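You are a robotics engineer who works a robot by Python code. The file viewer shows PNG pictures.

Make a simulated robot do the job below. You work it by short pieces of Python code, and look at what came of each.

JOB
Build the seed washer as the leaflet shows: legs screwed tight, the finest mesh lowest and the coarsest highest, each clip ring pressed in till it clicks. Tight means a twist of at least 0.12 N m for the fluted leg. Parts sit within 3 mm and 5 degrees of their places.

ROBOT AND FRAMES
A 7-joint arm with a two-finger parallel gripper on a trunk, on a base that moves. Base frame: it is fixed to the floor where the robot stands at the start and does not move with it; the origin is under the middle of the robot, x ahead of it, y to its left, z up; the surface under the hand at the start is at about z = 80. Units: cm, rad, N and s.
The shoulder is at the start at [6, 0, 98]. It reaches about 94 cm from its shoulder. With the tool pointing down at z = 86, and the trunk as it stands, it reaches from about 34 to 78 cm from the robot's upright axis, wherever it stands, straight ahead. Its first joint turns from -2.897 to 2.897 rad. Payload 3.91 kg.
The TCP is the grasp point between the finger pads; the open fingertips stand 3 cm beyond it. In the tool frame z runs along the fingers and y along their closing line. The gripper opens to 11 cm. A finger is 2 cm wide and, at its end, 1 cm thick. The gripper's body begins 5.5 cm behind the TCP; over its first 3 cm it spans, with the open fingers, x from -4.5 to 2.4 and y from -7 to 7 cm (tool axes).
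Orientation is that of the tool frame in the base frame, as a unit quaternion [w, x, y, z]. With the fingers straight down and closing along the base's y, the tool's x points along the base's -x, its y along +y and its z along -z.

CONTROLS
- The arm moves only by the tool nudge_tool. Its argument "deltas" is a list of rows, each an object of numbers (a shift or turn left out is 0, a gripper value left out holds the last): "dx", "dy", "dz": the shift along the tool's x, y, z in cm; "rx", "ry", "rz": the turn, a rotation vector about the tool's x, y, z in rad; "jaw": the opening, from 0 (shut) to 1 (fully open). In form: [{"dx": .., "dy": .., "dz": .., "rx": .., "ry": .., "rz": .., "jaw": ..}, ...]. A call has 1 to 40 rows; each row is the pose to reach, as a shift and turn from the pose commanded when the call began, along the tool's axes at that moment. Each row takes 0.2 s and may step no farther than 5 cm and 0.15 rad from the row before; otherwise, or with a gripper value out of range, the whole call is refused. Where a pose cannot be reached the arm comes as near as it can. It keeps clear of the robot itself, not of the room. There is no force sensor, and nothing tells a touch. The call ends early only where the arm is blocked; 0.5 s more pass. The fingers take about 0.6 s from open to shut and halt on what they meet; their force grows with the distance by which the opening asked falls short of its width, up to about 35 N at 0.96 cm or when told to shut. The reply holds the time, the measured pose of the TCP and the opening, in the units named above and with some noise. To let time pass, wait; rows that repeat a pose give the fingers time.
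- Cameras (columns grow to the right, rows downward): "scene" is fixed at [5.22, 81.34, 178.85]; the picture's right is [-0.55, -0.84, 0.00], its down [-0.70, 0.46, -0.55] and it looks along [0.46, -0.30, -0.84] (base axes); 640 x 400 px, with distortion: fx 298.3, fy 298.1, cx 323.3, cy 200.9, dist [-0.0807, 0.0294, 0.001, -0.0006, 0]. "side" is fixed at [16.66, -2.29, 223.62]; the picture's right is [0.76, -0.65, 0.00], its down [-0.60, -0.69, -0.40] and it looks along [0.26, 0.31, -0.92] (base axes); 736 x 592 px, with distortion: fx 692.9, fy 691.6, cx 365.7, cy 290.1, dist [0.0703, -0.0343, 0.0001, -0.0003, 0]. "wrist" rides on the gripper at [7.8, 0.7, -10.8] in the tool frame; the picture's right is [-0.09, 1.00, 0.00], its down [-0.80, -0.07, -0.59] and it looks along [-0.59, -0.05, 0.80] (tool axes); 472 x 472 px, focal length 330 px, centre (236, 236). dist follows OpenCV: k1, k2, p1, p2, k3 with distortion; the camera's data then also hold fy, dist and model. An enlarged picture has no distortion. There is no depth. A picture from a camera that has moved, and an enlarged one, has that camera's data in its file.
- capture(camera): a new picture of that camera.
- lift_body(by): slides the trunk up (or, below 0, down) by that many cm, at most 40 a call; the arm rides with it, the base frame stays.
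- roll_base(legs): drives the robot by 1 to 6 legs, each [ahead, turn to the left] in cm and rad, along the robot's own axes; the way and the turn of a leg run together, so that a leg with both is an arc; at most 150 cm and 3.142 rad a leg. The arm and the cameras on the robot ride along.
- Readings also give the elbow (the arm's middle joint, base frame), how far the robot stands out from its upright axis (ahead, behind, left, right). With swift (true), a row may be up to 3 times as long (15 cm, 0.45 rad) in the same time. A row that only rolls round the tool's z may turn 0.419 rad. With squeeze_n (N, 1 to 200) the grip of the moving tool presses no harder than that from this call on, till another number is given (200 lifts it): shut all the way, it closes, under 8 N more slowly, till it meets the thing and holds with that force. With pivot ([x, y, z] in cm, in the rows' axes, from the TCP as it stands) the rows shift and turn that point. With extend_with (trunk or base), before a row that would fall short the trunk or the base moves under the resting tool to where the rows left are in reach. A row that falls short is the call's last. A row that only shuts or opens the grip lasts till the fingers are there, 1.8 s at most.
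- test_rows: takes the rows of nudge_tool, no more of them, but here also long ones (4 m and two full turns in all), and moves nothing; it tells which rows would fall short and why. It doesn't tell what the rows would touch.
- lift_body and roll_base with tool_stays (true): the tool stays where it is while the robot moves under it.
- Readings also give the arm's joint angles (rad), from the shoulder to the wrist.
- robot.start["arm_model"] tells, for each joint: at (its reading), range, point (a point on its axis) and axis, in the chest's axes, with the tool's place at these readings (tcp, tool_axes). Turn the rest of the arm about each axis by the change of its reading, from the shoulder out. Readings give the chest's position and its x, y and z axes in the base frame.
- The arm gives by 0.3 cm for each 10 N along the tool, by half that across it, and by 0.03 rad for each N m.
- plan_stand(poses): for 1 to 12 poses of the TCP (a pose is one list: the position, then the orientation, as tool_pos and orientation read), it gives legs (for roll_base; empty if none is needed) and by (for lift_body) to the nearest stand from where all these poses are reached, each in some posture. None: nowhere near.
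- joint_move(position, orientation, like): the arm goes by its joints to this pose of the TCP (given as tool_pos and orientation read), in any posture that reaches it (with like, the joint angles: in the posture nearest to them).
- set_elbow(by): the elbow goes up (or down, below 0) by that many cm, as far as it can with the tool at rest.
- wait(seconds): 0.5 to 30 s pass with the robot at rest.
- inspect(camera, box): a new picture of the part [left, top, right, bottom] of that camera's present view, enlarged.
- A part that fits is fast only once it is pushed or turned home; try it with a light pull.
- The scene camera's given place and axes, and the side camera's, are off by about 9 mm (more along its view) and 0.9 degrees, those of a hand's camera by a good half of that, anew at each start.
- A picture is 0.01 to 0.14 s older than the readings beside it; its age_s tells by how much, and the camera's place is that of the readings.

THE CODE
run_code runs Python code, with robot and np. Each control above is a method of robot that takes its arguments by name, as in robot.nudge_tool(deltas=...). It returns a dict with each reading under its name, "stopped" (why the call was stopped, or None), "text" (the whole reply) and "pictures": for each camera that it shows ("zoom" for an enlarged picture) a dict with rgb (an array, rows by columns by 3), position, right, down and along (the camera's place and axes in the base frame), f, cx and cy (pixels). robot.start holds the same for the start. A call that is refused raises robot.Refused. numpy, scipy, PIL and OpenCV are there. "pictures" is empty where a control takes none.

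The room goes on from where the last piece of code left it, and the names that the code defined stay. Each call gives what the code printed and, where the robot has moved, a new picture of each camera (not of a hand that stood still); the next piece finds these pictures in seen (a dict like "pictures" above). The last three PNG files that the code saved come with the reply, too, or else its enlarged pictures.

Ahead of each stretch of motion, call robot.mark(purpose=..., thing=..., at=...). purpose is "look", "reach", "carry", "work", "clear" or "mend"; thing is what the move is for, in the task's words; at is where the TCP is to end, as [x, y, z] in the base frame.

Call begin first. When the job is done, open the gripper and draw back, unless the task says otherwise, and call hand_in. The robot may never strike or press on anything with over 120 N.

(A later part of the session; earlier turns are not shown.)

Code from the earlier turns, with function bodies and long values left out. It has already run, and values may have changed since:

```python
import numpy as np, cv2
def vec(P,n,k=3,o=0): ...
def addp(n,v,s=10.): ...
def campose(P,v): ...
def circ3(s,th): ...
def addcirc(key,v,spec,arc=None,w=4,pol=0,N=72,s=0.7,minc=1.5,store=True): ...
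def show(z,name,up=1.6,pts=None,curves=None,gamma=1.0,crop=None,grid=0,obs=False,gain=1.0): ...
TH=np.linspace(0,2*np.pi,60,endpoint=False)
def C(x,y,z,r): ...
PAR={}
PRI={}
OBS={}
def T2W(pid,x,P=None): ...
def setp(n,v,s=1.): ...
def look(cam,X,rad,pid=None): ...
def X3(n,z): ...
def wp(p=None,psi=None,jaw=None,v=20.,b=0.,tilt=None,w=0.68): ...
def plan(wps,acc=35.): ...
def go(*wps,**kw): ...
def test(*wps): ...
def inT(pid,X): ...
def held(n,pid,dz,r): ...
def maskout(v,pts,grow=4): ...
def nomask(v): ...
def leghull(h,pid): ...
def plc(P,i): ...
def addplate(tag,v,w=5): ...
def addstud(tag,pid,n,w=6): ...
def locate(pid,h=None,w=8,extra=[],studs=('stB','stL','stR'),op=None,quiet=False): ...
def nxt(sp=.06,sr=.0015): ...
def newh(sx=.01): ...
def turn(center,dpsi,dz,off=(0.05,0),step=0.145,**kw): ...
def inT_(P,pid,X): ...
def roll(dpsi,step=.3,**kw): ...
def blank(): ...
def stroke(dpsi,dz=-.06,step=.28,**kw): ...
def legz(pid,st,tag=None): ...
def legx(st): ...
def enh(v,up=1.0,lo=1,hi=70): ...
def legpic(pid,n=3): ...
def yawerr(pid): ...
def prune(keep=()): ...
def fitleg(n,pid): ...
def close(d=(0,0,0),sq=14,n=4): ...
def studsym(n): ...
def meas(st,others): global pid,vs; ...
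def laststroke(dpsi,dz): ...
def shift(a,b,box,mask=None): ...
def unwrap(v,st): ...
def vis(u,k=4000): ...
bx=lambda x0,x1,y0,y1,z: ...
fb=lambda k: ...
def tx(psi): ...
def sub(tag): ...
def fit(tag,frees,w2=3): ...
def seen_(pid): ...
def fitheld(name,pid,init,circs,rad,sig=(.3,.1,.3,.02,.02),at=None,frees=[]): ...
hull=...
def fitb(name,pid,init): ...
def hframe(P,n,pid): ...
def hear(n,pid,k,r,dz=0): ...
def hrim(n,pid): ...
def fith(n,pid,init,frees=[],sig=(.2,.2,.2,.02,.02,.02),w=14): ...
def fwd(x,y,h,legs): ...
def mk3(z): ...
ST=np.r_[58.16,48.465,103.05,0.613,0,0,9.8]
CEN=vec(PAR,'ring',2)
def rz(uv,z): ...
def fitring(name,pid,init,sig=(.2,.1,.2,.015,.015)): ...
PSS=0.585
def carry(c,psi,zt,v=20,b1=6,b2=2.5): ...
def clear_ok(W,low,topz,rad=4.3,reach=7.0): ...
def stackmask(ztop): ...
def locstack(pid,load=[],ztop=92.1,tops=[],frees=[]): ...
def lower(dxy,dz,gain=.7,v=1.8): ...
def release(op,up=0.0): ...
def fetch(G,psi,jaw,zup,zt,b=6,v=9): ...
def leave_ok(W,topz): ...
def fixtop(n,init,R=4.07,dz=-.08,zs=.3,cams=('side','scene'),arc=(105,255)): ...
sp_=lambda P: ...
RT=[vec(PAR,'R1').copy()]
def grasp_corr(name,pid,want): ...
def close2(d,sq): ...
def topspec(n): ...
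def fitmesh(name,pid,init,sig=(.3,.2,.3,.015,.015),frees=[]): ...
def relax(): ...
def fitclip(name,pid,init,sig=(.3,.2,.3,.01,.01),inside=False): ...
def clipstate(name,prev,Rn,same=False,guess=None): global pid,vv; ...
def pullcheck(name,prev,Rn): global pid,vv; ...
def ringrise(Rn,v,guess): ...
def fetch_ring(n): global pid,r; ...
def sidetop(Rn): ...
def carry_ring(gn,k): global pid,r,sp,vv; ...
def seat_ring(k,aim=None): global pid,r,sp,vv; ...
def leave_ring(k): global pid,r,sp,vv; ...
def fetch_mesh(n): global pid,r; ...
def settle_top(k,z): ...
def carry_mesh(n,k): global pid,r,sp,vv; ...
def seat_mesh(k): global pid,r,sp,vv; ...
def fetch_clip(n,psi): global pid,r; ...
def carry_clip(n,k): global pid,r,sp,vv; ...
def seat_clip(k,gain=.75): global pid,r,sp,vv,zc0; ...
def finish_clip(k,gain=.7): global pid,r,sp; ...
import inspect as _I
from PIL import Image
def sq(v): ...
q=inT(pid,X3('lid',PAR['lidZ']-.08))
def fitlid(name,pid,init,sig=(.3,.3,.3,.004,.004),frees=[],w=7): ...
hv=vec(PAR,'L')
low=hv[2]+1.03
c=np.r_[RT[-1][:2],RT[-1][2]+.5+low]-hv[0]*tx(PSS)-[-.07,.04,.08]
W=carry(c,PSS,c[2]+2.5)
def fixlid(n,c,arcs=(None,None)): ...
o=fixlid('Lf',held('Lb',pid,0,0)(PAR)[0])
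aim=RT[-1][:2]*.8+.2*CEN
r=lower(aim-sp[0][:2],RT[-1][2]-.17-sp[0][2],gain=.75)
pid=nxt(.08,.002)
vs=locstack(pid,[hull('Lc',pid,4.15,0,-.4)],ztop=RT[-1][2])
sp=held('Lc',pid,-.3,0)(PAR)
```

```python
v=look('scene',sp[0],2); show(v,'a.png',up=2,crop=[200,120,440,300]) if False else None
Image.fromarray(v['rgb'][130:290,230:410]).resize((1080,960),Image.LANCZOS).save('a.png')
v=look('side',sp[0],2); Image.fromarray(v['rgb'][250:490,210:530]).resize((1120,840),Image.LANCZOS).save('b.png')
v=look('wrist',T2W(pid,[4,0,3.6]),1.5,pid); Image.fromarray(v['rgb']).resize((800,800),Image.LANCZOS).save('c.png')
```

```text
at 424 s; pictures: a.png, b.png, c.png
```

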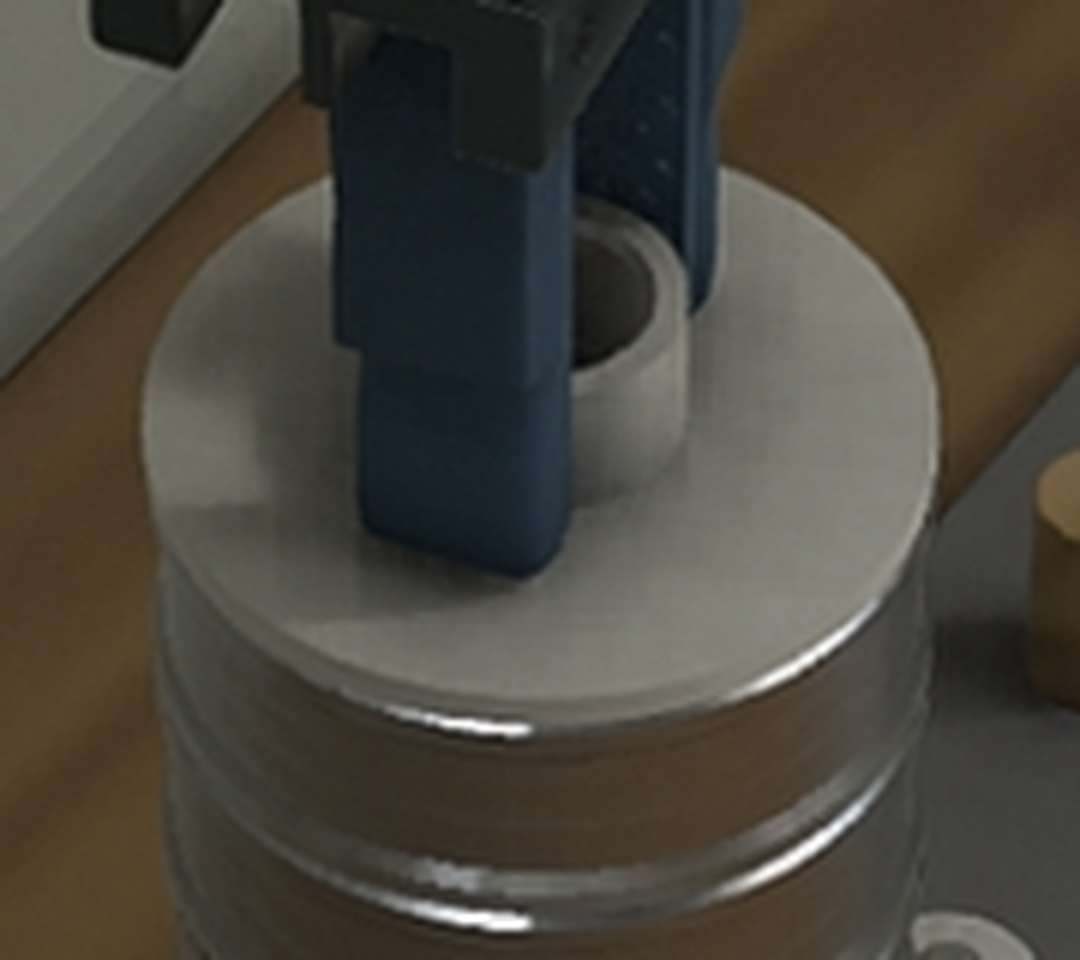

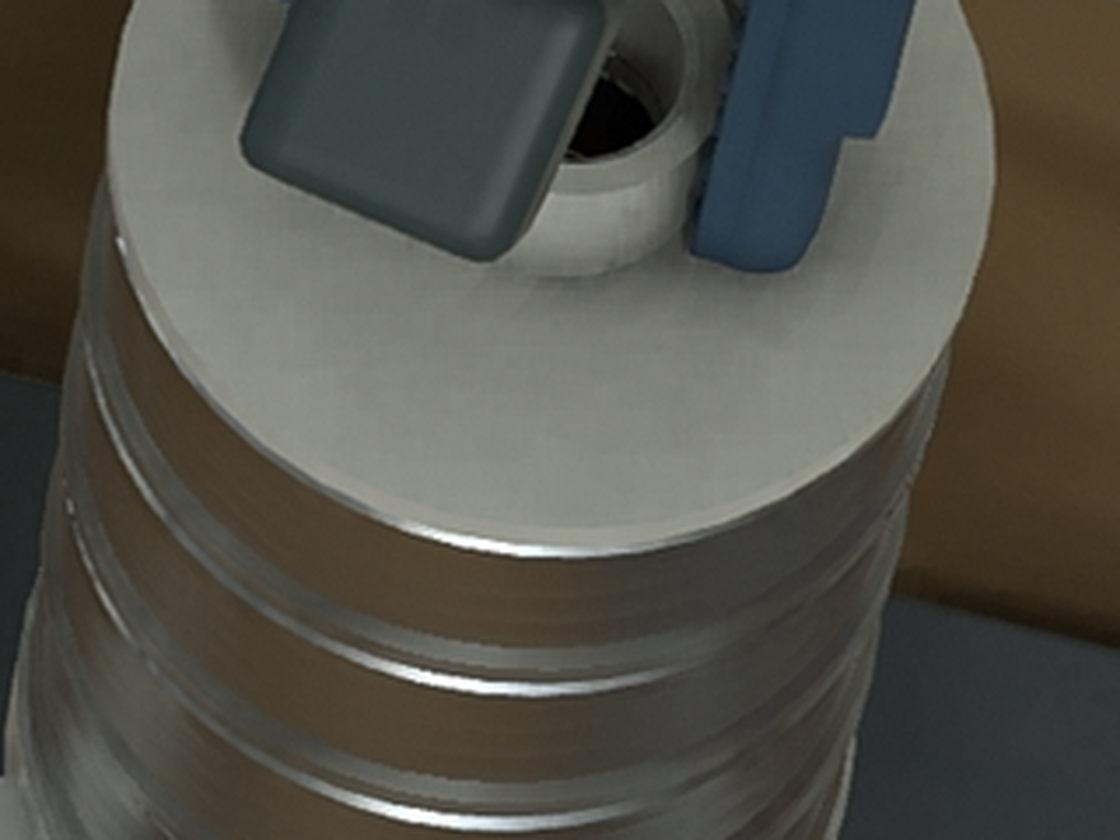

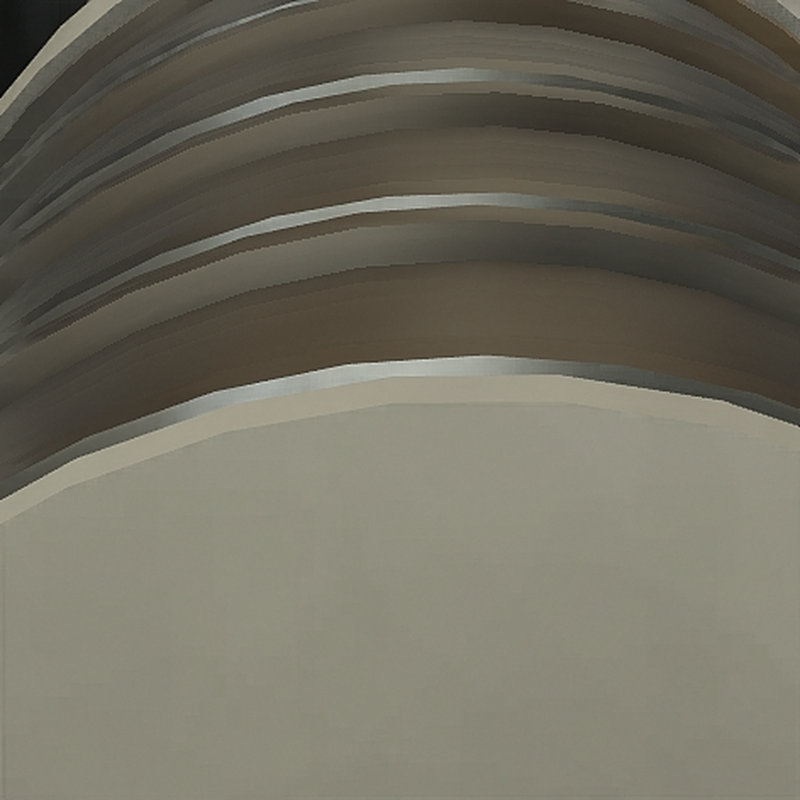

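```python
robot.mark(purpose='clear',thing='lid',at=[ST[0],ST[1],ST[2]+4.5])
r=release(4.6,.2)
pid=nxt(.08,.002); v2=fitlid('Ld',pid,vec(PAR,'Lc',5),sig=(.1,.1,.1,.01,.01),w=6)
vs=locstack(pid,[hull('Ld',pid,4.15,0,-.4)],ztop=RT[-1][2])
BOSS=held('Ld',pid,'ldH',0)(PAR); print('boss top',BOSS[0],BOSS[2][:,2]); BOSS=BOSS[0].copy()
G=X3('fun',PAR['fuZ']+.85)+[.03,.02,0]; robot.mark(purpose='reach',thing='funnel',at=list(G))
W=fetch(G,0.45,7.8,BOSS[2]+3+2.8,100,b=6)
assert 'every row' in test(*W) and leave_ok(W,BOSS[2])
r=go(*W); pid=nxt(); q=inT(pid,X3('fun','fuZ')); print(q)
vf=look('wrist',X3('fun',85),4,pid); vsd=look('side',BOSS,4.5); vsc=look('scene',BOSS,4.5)
```

```text
t=424.4 cmd [ 71.393  37.282 106.664   0.585] err [-0.103  0.038  0.096] rot(mrad) [ 1.2 -3.8  3.5] open 4.56 q [-0.173, 0.6, -0.417, 1.395, 0.25, 1.197, -0.436] chest z 106.98
 in hand [ 0.027  0.028  3.062 -0.001  0.005] []
 seen tool [ 71.327  37.285 106.794] vs cmd [-0.066  0.003  0.13 ] rot [ 1.5 -3.7  2.2]
boss top [ 71.302  37.298 105.345] [0.001 0.    1.   ]
19 rows: every row is in reach
fingertips over the stack -0.21
Traceback (most recent call last):
  File "code125", line 8, in <module>
    assert 'every row' in test(*W) and leave_ok(W,BOSS[2])
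           ^^^^^^^^^^^^^^^^^^^^^^^^^^^^^^^^^^^^^^^^^^^^^^^
AssertionError
at 424 s; pictures: scene, wrist, side, 947_zoom.png, 948_zoom.png, 949_zoom.png
```

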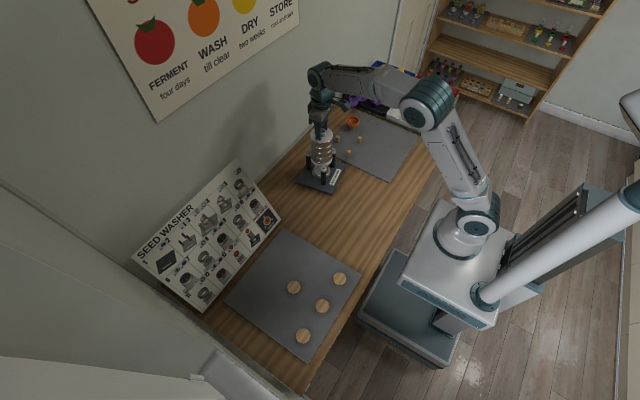

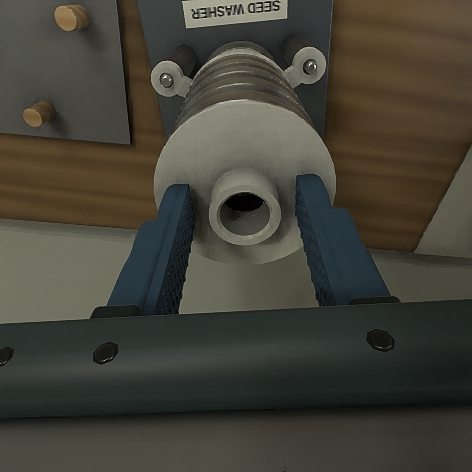

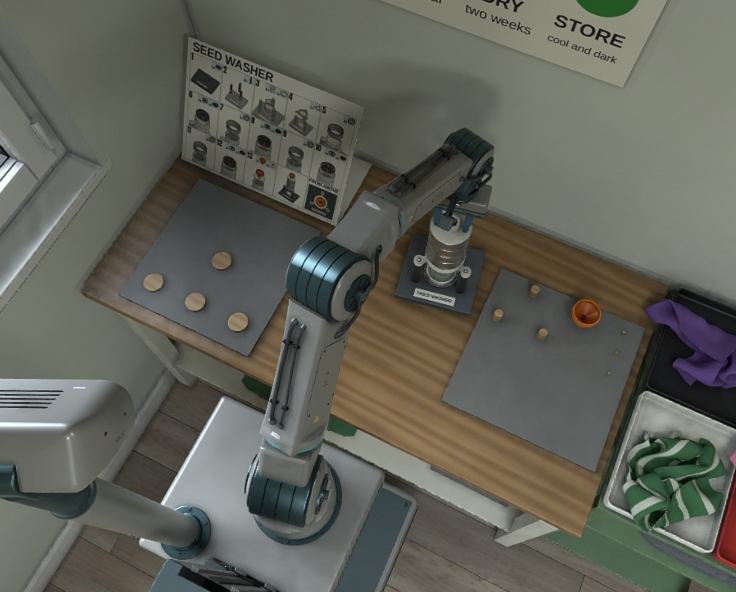

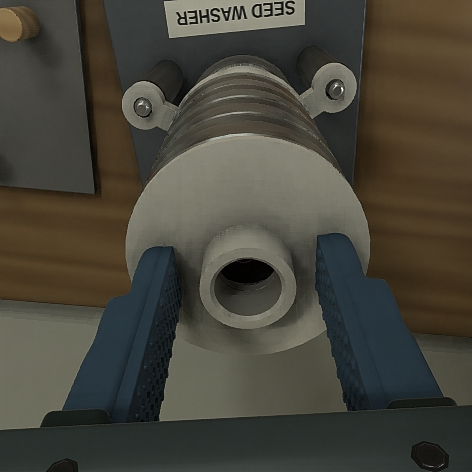

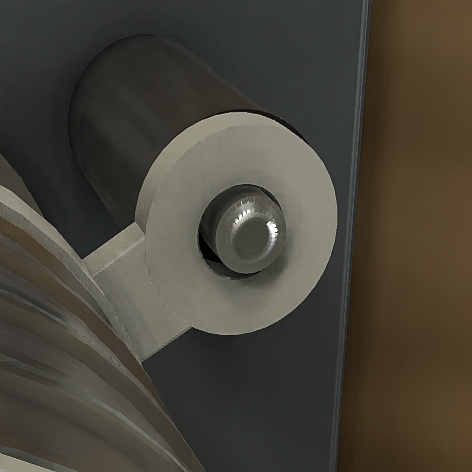

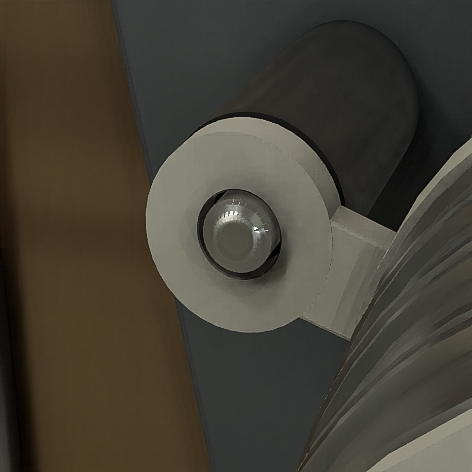

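```python
W=fetch(G,0.45,7.8,BOSS[2]+3+2.8,104,b=7)
assert 'every row' in test(*W) and leave_ok(W,BOSS[2])
r=go(*W); pid=nxt(); q=inT(pid,X3('fun','fuZ')); print(q)
vf=look('wrist',X3('fun',85),4,pid); vsd=look('side',BOSS,4.5); vsc=look('scene',BOSS,4.5)
```

```text
20 rows: every row is in reach
fingertips over the stack 0.66
t=428.8 cmd [86.797  9.394 86.502  0.45 ] err [ 0.153  0.006 -0.082] rot(mrad) [1.5 2.4 6. ] open 7.73 q [0.417, 1.239, -0.401, 0.754, 0.408, 1.206, -0.742] chest z 107.25
[0.175 0.055 0.769]
at 429 s; pictures: scene, wrist, side, 954_zoom.png, 955_zoom.png, 956_zoom.png
```

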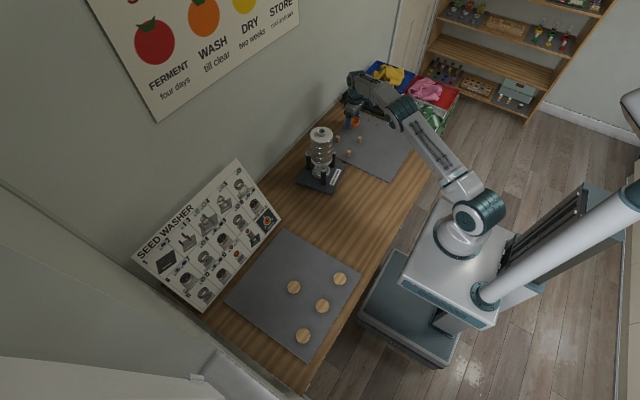

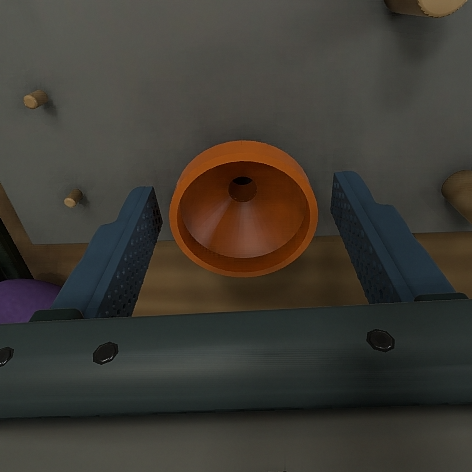

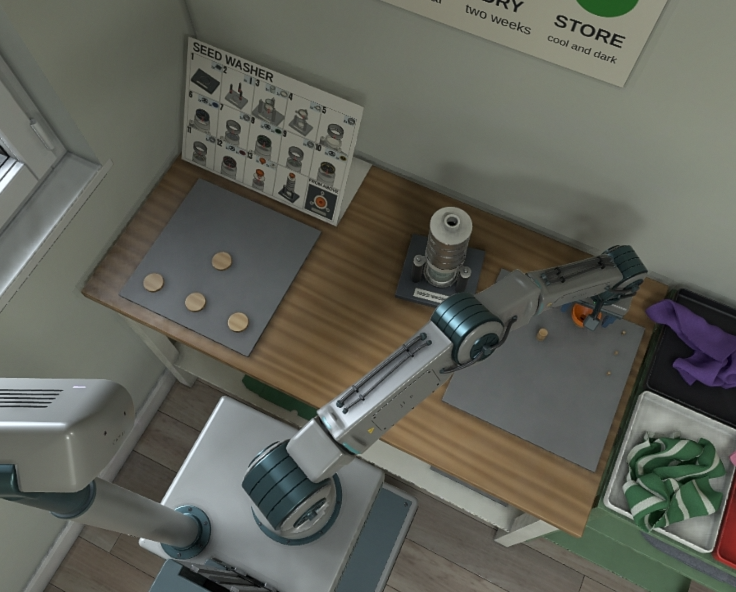

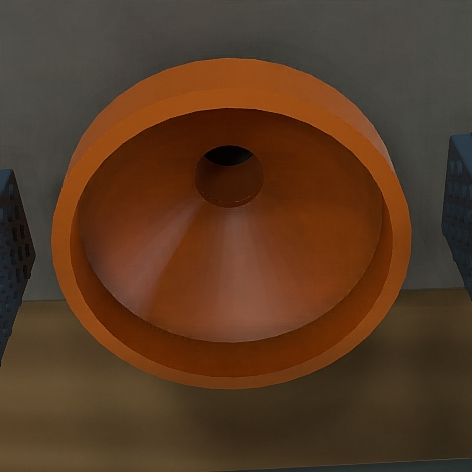

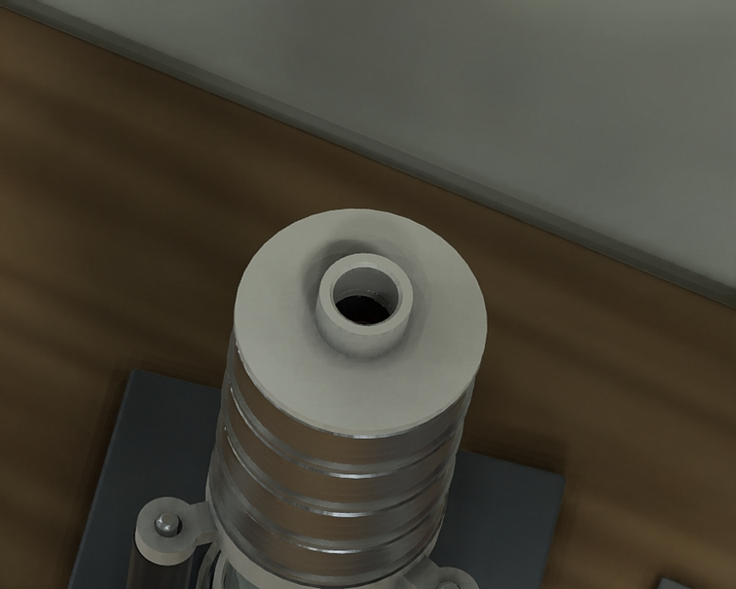

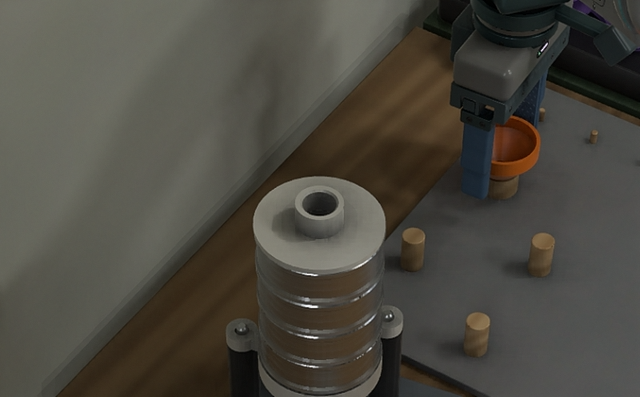

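```python
for k,(v_,s_) in dict(fnR=(2.95,.005),fnI=(2.62,.1),fnB=(1.15,.2),fnT=(2.9,.4),fnr=(.68,.1),fnL=(4.7,.5)).items():
    PAR[k]=v_; PRI[k]=(v_,s_)
def fitfun(name,pid,init,sig=(.3,.3,.3,.01,.01),frees=[],w=7,spout=True):
    for k in [k for k in OBS if k.startswith(pid+'_'+name)]: OBS.pop(k)
    addp(name,init,sig); t=pid+'_'+name; v=look('wrist',T2W(pid,np.array(init[:3])+[0,0,.2]),3.5,pid)
    addcirc(t+'o',v,held(name,pid,0,'fnR'),arc=[(95,265)],w=w,N=120)
    addcirc(t+'i',v,held(name,pid,0,'fnI'),w=w,pol=1,N=120)
    addcirc(t+'u',v,held(name,pid,lambda P:-P['fnB'],'fnR'),arc=[(-65,65)],w=w,N=120)
    if spout:
        addcirc(t+'t',v,held(name,pid,lambda P:-P['fnT'],'fnr'),w=w,N=48)
        addcirc(t+'s',v,held(name,pid,lambda P:-P['fnL'],'fnr'),arc=[(135,225)],w=w,N=64,pol=1)
    fit(t,[name]+frees,2); print(' in hand',vec(PAR,name,5),[ (f,round(PAR[f],3)) for f in frees]); return v
v=fitfun('gf',pid,[*q,0,0],frees=['fnI','fnB'],w=12,spout=False)
cur=[circ3(held('gf',pid,-dz,.68)(PAR),TH) for dz in (3.0,4.7)]
show(v,'a.png',up=2,obs=True,curves=cur)
```

```text
in hand [ 0.084 -0.036  0.889  0.003 -0.   ] [('fnI', np.float64(2.647)), ('fnB', np.float64(1.202))]
at 429 s; pictures: a.png
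```

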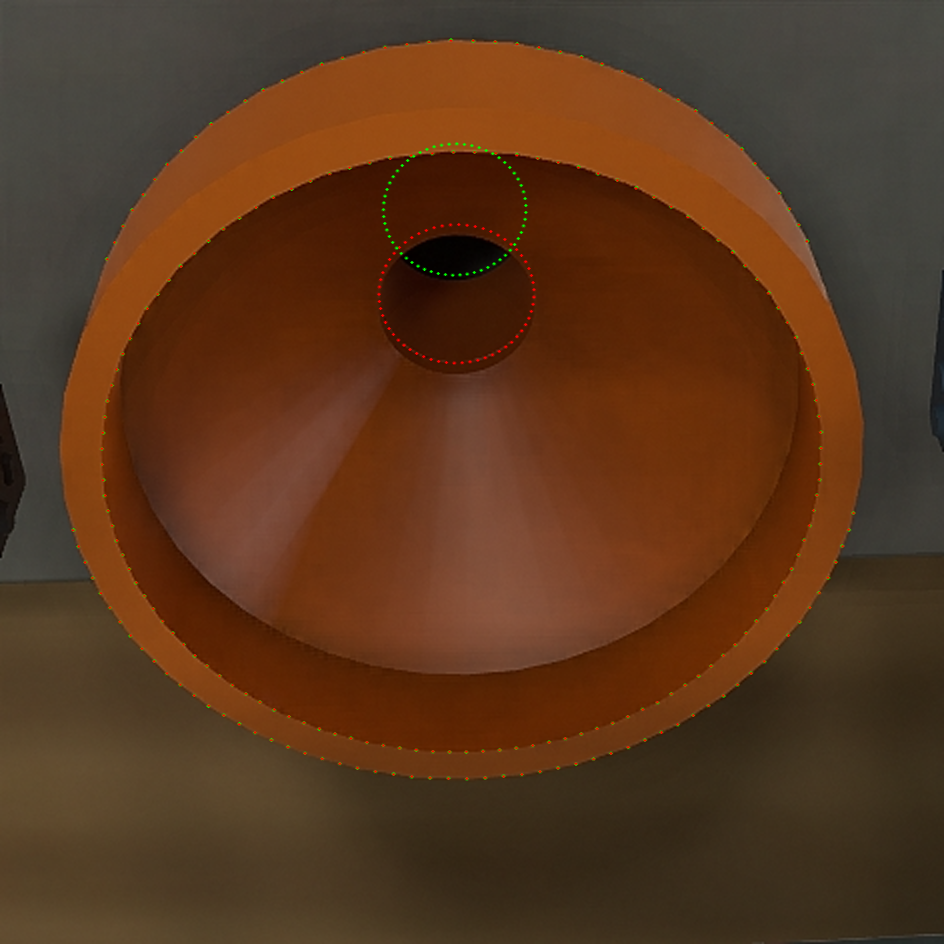

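```python
PAR['fnT']=2.82; PAR['fnL']=4.62
v=fitfun('gf',pid,vec(PAR,'gf',5),frees=['fnI','fnB','fnT','fnr','fnL'],w=5)
for k in ('fnI','fnB','fnT','fnr','fnL'): PRI[k]=(PAR[k],.01)
def sideboss(n='Bs'):
    for k in [k for k in OBS if k.startswith(n+'_')]: OBS.pop(k)
    setp(n,BOSS,[.3,.3,.01]); v=look('side',BOSS,4.5)
    addcirc(n+'_i',v,lambda P:(vec(P,n)-[0,0,P['ldC']],P['ldI']),w=3,pol=1)
    addcirc(n+'_o',v,lambda P:(vec(P,n)-[0,0,P['ldH']],P['ldR']),arc=[(-80,80)],w=3)
    fit(n+'_',[n],2); print(' side camera:',vec(PAR,n),'model',BOSS); return v
vb=sideboss()
assert abs(PAR['fnL']-4.6)<.2 and np.linalg.norm(vec(PAR,'Bs')[:2]-BOSS[:2])<.12
r=close2(grasp_corr('gf',pid,[0,0,PAR['gf.2']]),12)
pid=nxt(); v=fitfun('F',pid,[0,0,PAR['gf.2'],0,0],sig=(.2,.1,.2,.015,.015))
hv=vec(PAR,'F'); tip=inT(pid,held('F',pid,-PAR['fnL'],0)(PAR)[0]); low=tip[2]; print('tip in hand',tip)
c=np.r_[BOSS[:2],BOSS[2]+.5+low]-tip[0]*tx(PSS)-[-.07,.03,.08]
W=carry(c,PSS,c[2]+2.5)
assert 'every row' in test(*W) and clear_ok(W,low,BOSS[2]) and 5.5<r['opening']<6.1
robot.mark(purpose='carry',thing='funnel',at=[c[0],c[1],c[2]-2.5]); r=go(*W)
pid=nxt(.08,.002); v2=fitfun('Fb',pid,vec(PAR,'F',5),sig=(.05,.03,.05,.01,.01),w=5)
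lidm=np.r_[C(*BOSS[:2],BOSS[2]-1.6,4.2),C(*BOSS[:2],BOSS[2]-2,4.2)]
vs=locstack(pid,[hull('Fb',pid,3.0,0,-1.25),lidm],ztop=RT[-1][2])
sp=held('Fb',pid,-PAR['fnL'],0)(PAR); print('spout tip',sp[0],sp[2][:,2],'boss',BOSS)
vsd=look('side',sp[0],4.5); vsc=look('scene',sp[0],4.5)
```

```text
in hand [ 0.083 -0.035  0.89   0.003 -0.001] [('fnI', np.float64(2.648)), ('fnB', np.float64(1.203)), ('fnT', np.float64(2.802)), ('fnr', np.float64(0.676)), ('fnL', np.float64(4.588))]
 side camera: [ 71.302  37.307 105.344] model [ 71.302  37.298 105.345]
t=430.7 cmd [86.764  9.347 86.502  0.45 ] err [ 0.146  0.033 -0.042] rot(mrad) [1.5 2.4 6. ] open 5.84 q [0.417, 1.237, -0.401, 0.757, 0.408, 1.206, -0.744] chest z 107.25
 in hand [-0.001 -0.001  0.925  0.005 -0.001] []
tip in hand [-0.005 -0.025  5.513]
20 rows: would fall short: row 10 (row 10: the arm is stretched; short by 1.1 cm and 0.0 rad; another posture of the arm reaches the last pose; with extend_with the robot looks for a place from which the rows are in reach)
Traceback (most recent call last):
  File "code128", line 17, in <module>
    assert 'every row' in test(*W) and clear_ok(W,low,BOSS[2]) and 5.5<r['opening']<6.1
           ^^^^^^^^^^^^^^^^^^^^^^^^^^^^^^^^^^^^^^^^^^^^^^^^^^^^^^^^^^^^^^^^^^^^^^^^^^^^
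AssertionError
at 431 s; pictures: scene, wrist, side, 959_zoom.png, 960_zoom.png, 962_zoom.png
```

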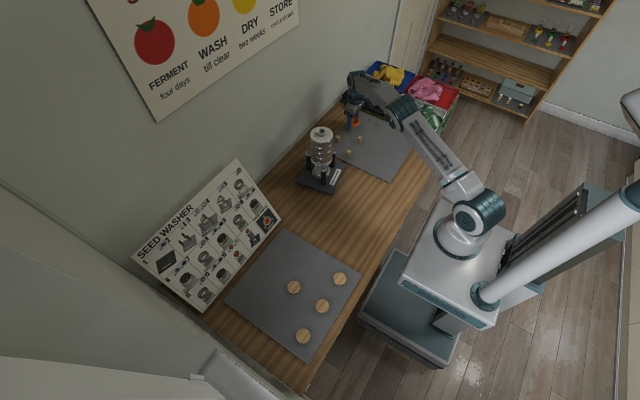

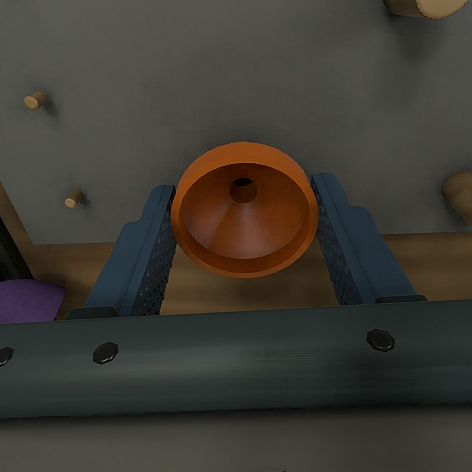

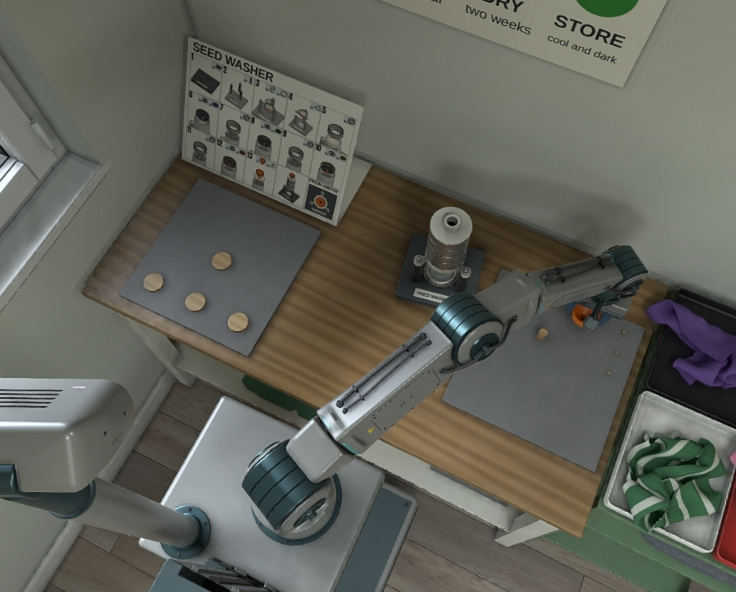

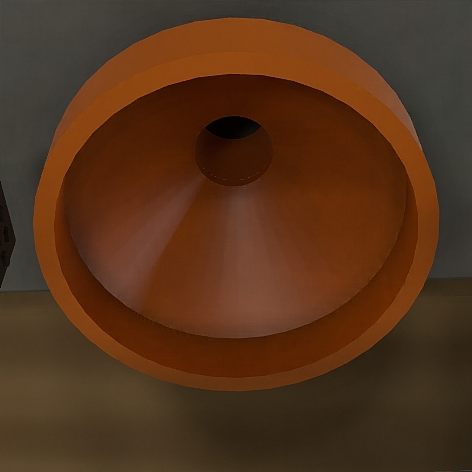

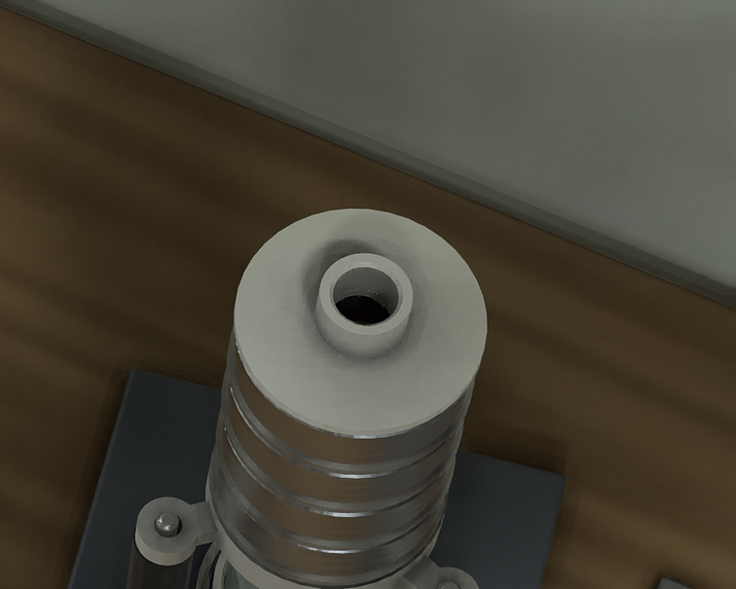

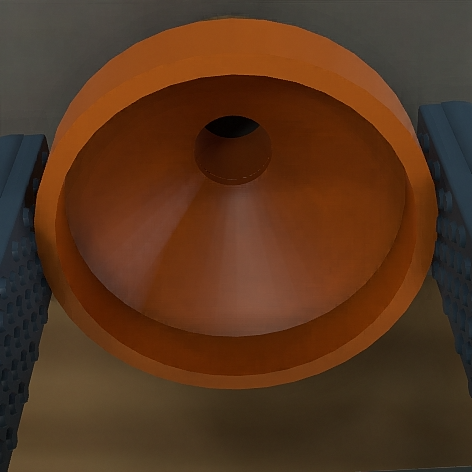

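```python
zt=c[2]+2.5
W=[wp([ST[0],ST[1],95],v=10,b=4),wp([80.0,18.5,zt-.8],v=20,b=7,psi=.5),wp([c[0],c[1],zt],psi=PSS,b=2.5),wp(c,v=6)]
SS=plan(W); print(np.round(SS[:6,:4],2))
assert 'every row' in test(*W) and clear_ok(W,low,BOSS[2])
robot.mark(purpose='carry',thing='funnel',at=[c[0],c[1],c[2]-2.5]); r=go(*W)
pid=nxt(.08,.002); v2=fitfun('Fb',pid,vec(PAR,'F',5),sig=(.05,.03,.05,.01,.01),w=5)
lidm=np.r_[C(*BOSS[:2],BOSS[2]-1.6,4.2),C(*BOSS[:2],BOSS[2]-2,4.2)]
vs=locstack(pid,[hull('Fb',pid,3.0,0,-1.25),lidm],ztop=RT[-1][2])
sp=held('Fb',pid,-PAR['fnL'],0)(PAR); print('spout tip',sp[0],sp[2][:,2],'boss',BOSS)
vsd=look('side',sp[0],4.5); vsc=look('scene',sp[0],4.5)
```

```text
[[86.76  9.35 87.24  0.45]
 [86.76  9.35 89.09  0.45]
 [86.76  9.35 91.05  0.45]
 [86.66  9.49 93.28  0.45]
 [86.2  10.11 96.06  0.45]
 [85.15 11.53 99.29  0.46]]
17 rows: every row is in reach
least clearance over the stack 2.6
t=434.6 cmd [ 71.368  37.266 111.277   0.585] err [-0.158  0.174  0.033] rot(mrad) [ 4.6  5.6 -0.4] open 5.84 q [-0.18, 0.574, -0.442, 1.306, 0.246, 1.318, -0.422] chest z 107.09
p133_Fbs cur 5 3.06
 in hand [-0.009  0.     0.94   0.007 -0.003] []
 seen tool [ 71.291  37.362 111.412] vs cmd [-0.076  0.096  0.135] rot [ 3.6  3.8 -1.8]
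spout tip [ 71.306  37.369 105.885] [-0.002  0.     1.   ] boss [ 71.302  37.298 105.345]
at 435 s; pictures: scene, wrist, side, 970_zoom.png, 971_zoom.png, 972_zoom.png
```

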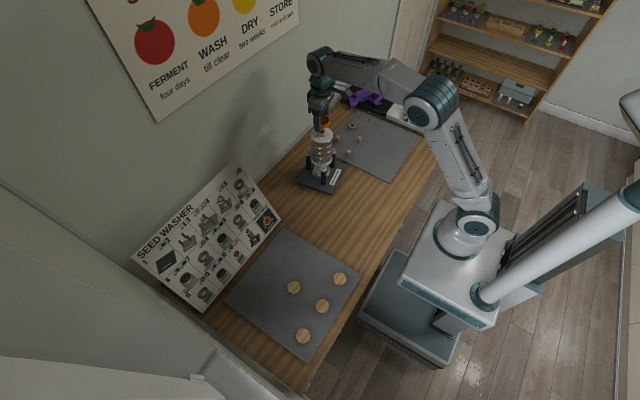

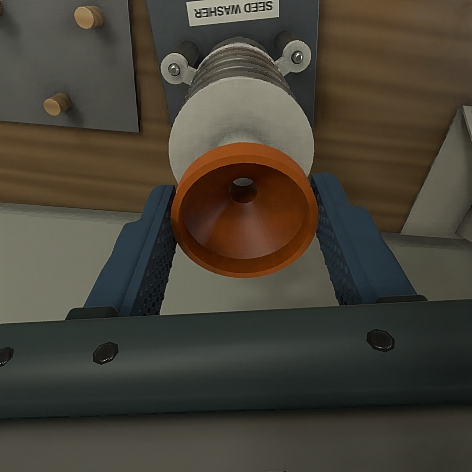

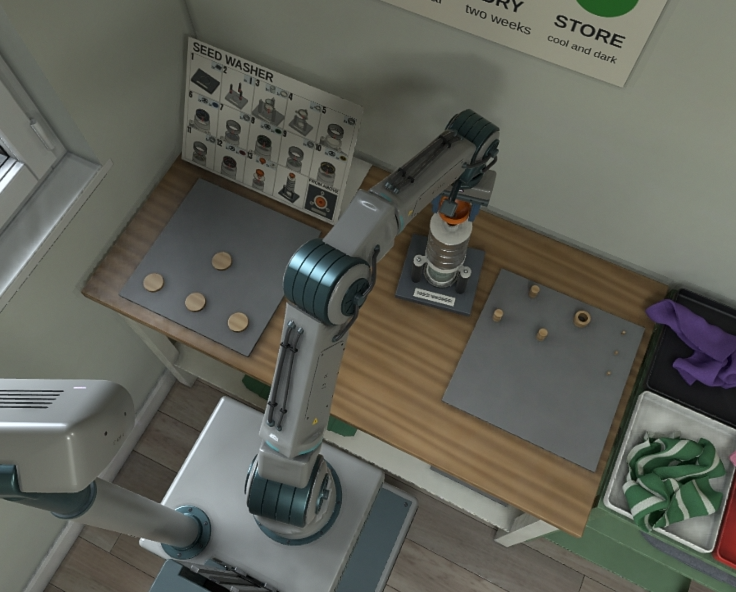

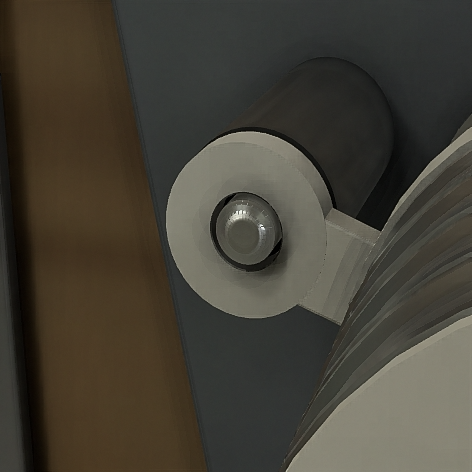

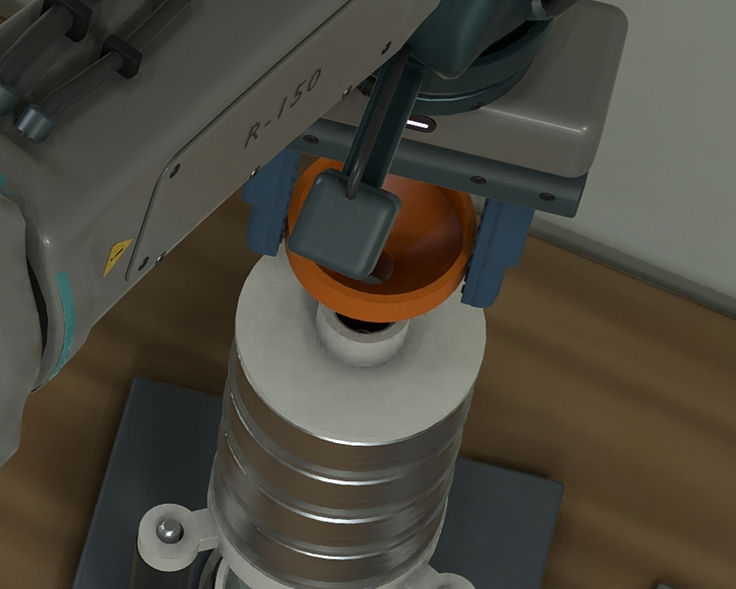

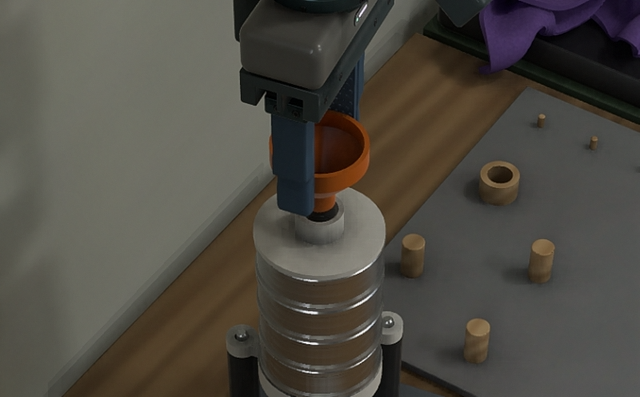

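```python
def lidfromwrist(n,h):
    for k in [k for k in OBS if k.startswith(n+'_')]: OBS.pop(k)
    setp(n,BOSS-[0,0,PAR['ldH']],[.3,.3,.03]); v=look('wrist',BOSS-[0,0,1.6],5,pid); maskout(v,hull(h,pid,3.0,0,-1.25),3)
    addcirc(n+'_u',v,lambda P:(vec(P,n)-[0,0,P['ldT']],P['ldR']),arc=[(112,248)],w=4,N=120)
    addcirc(n+'_t',v,lambda P:(vec(P,n),P['ldR']),arc=[(40,92),(268,320)],w=4,N=120)
    fit(n+'_',[n],2); print(' lid by wrist camera',vec(PAR,n)); return v
v=lidfromwrist('Lw','Fb'); show(v,'a.png',up=2,obs=True)
print('tip',sp[0],'rim',held('Fb',pid,0,0)(PAR)[0])
```

```text
lid by wrist camera [ 71.318  37.302 103.709]
tip [ 71.306  37.369 105.885] rim [ 71.295  37.371 110.473]
at 435 s; pictures: a.png
```

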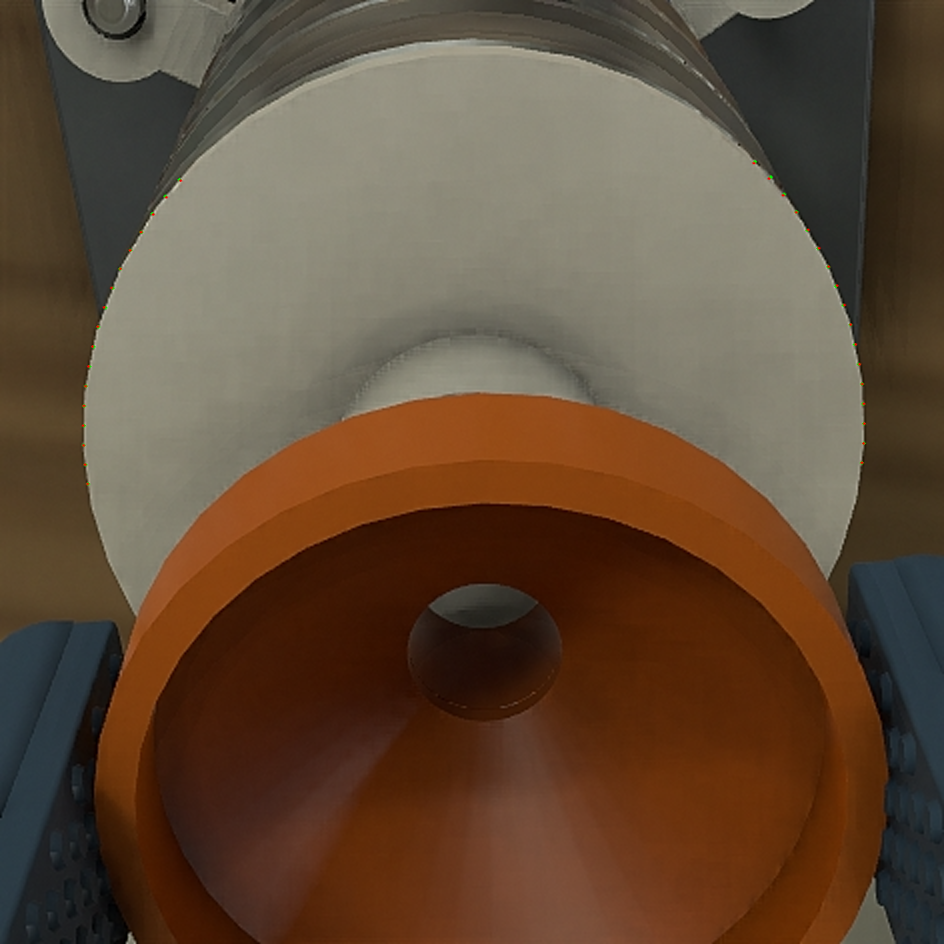

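```python
aim=(BOSS[:2]+vec(PAR,'Lw')[:2])/2
rim=held('Fb',pid,0,0)(PAR)[0]
r=lower(aim-sp[0][:2],BOSS[2]+2.55-rim[2],gain=.75,v=2.0)
pid=nxt(.08,.002); v2=fitfun('Fc',pid,vec(PAR,'Fb',5),sig=(.05,.03,.1,.01,.01),w=5,spout=False)
vs=locstack(pid,[hull('Fc',pid,3.0,0,-1.25),lidm],ztop=RT[-1][2])
sp=held('Fc',pid,0,0)(PAR); print('rim',sp[0],sp[2][:,2],'over boss',sp[0][2]-BOSS[2])
v=lidfromwrist('Lw2','Fc')
vsd=look('side',BOSS,4.5); vsc=look('scene',BOSS,2)
Image.fromarray(vsc['rgb'][110:290,220:420]).resize((1000,900),Image.LANCZOS).save('a.png')
```

```text
t=436.3 cmd [ 71.37   37.214 108.699   0.585] err [-0.13   0.056  0.381] rot(mrad) [ 0.4 -8.2 -0.9] open 5.84 q [-0.182, 0.581, -0.436, 1.358, 0.246, 1.25, -0.428] chest z 107.11
 in hand [-0.012 -0.005  0.929  0.004  0.001] []
 seen tool [ 71.283  37.192 109.229] vs cmd [-0.088 -0.022  0.53 ] rot [ 0.9 -7.  -2.3]
rim [ 71.302  37.194 108.3  ] [-0.008  0.003  1.   ] over boss 2.9555440213462703
 lid by wrist camera [ 71.301  37.243 103.702]
at 436 s; pictures: scene, wrist, side, a.png
```

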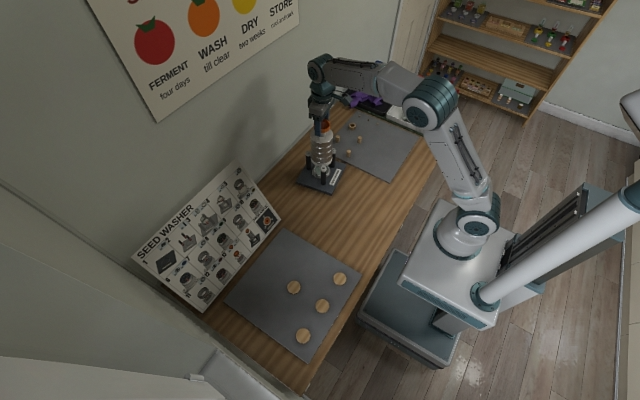

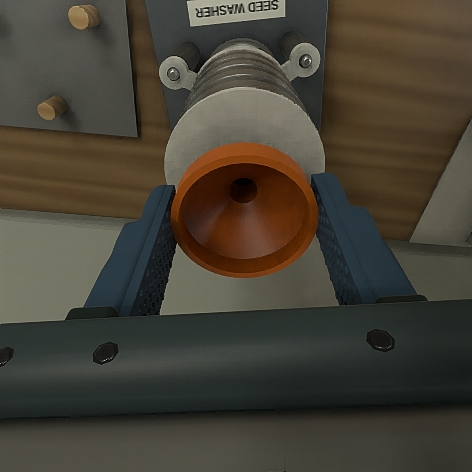

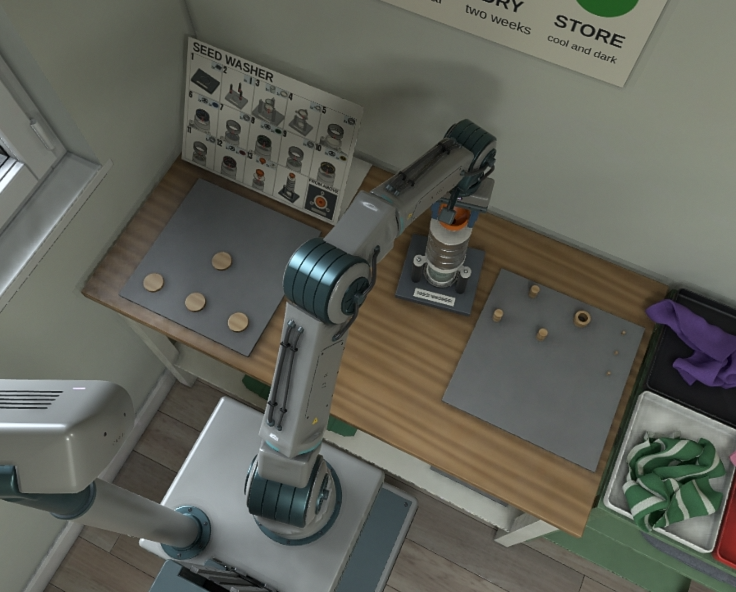

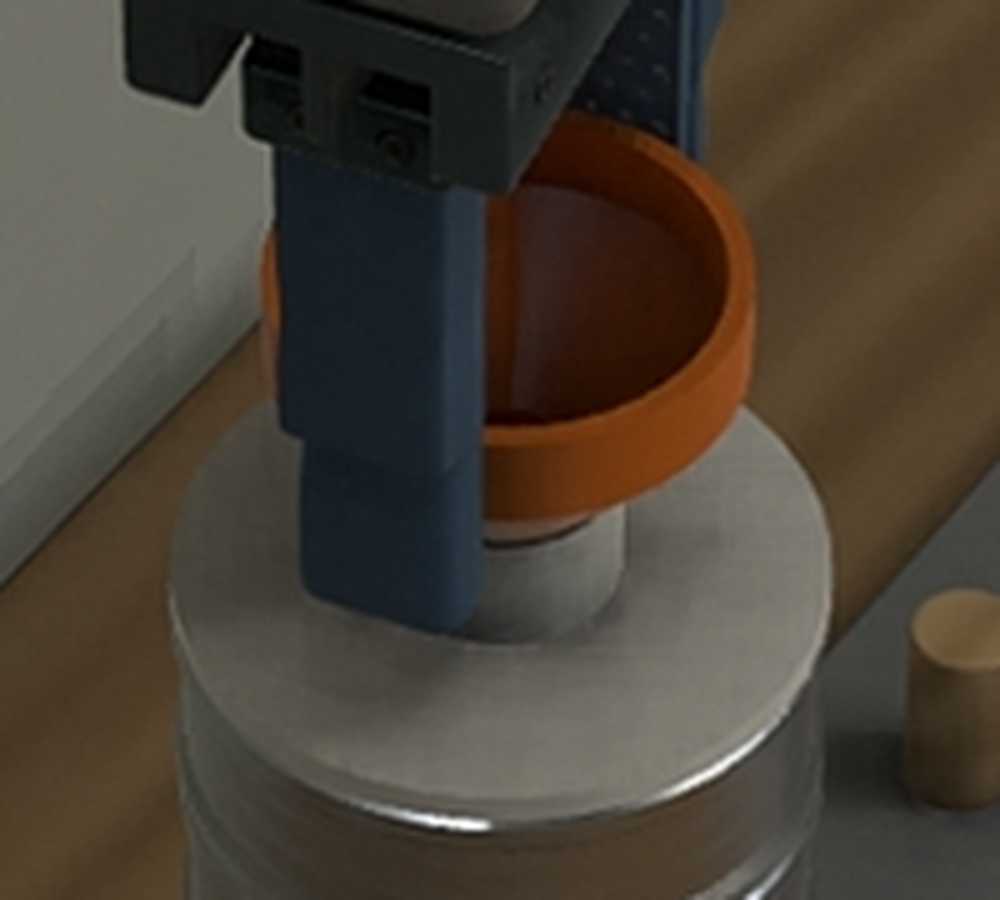

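```python
import os,glob
print(os.getcwd(), glob.glob('**/97[0-2]_zoom.png',recursive=True), glob.glob('/tmp/**/972_zoom.png',recursive=True))
a=robot.inspect(camera='side',box=[238,150,238+50,150+40])['pictures']['zoom']['rgb'] if False else None
v=look('side',[0,0,0],1) if False else None
z=robot.inspect(camera='side',box=[200,125,323,224])['pictures']['zoom']['rgb']
Image.fromarray(z[150:450,270:520]).resize((875,1050),Image.LANCZOS).save('b.png')
f=glob.glob('**/972_zoom.png',recursive=True)
if f: Image.open(f[0]).crop((250,100,400,280)).resize((900,1080),Image.LANCZOS).save('a.png')
```

```text
/workdir/runs/start0 ['pics/971_zoom.png', 'pics/972_zoom.png', 'pics/970_zoom.png'] []
at 436 s; pictures: b.png, a.png
```

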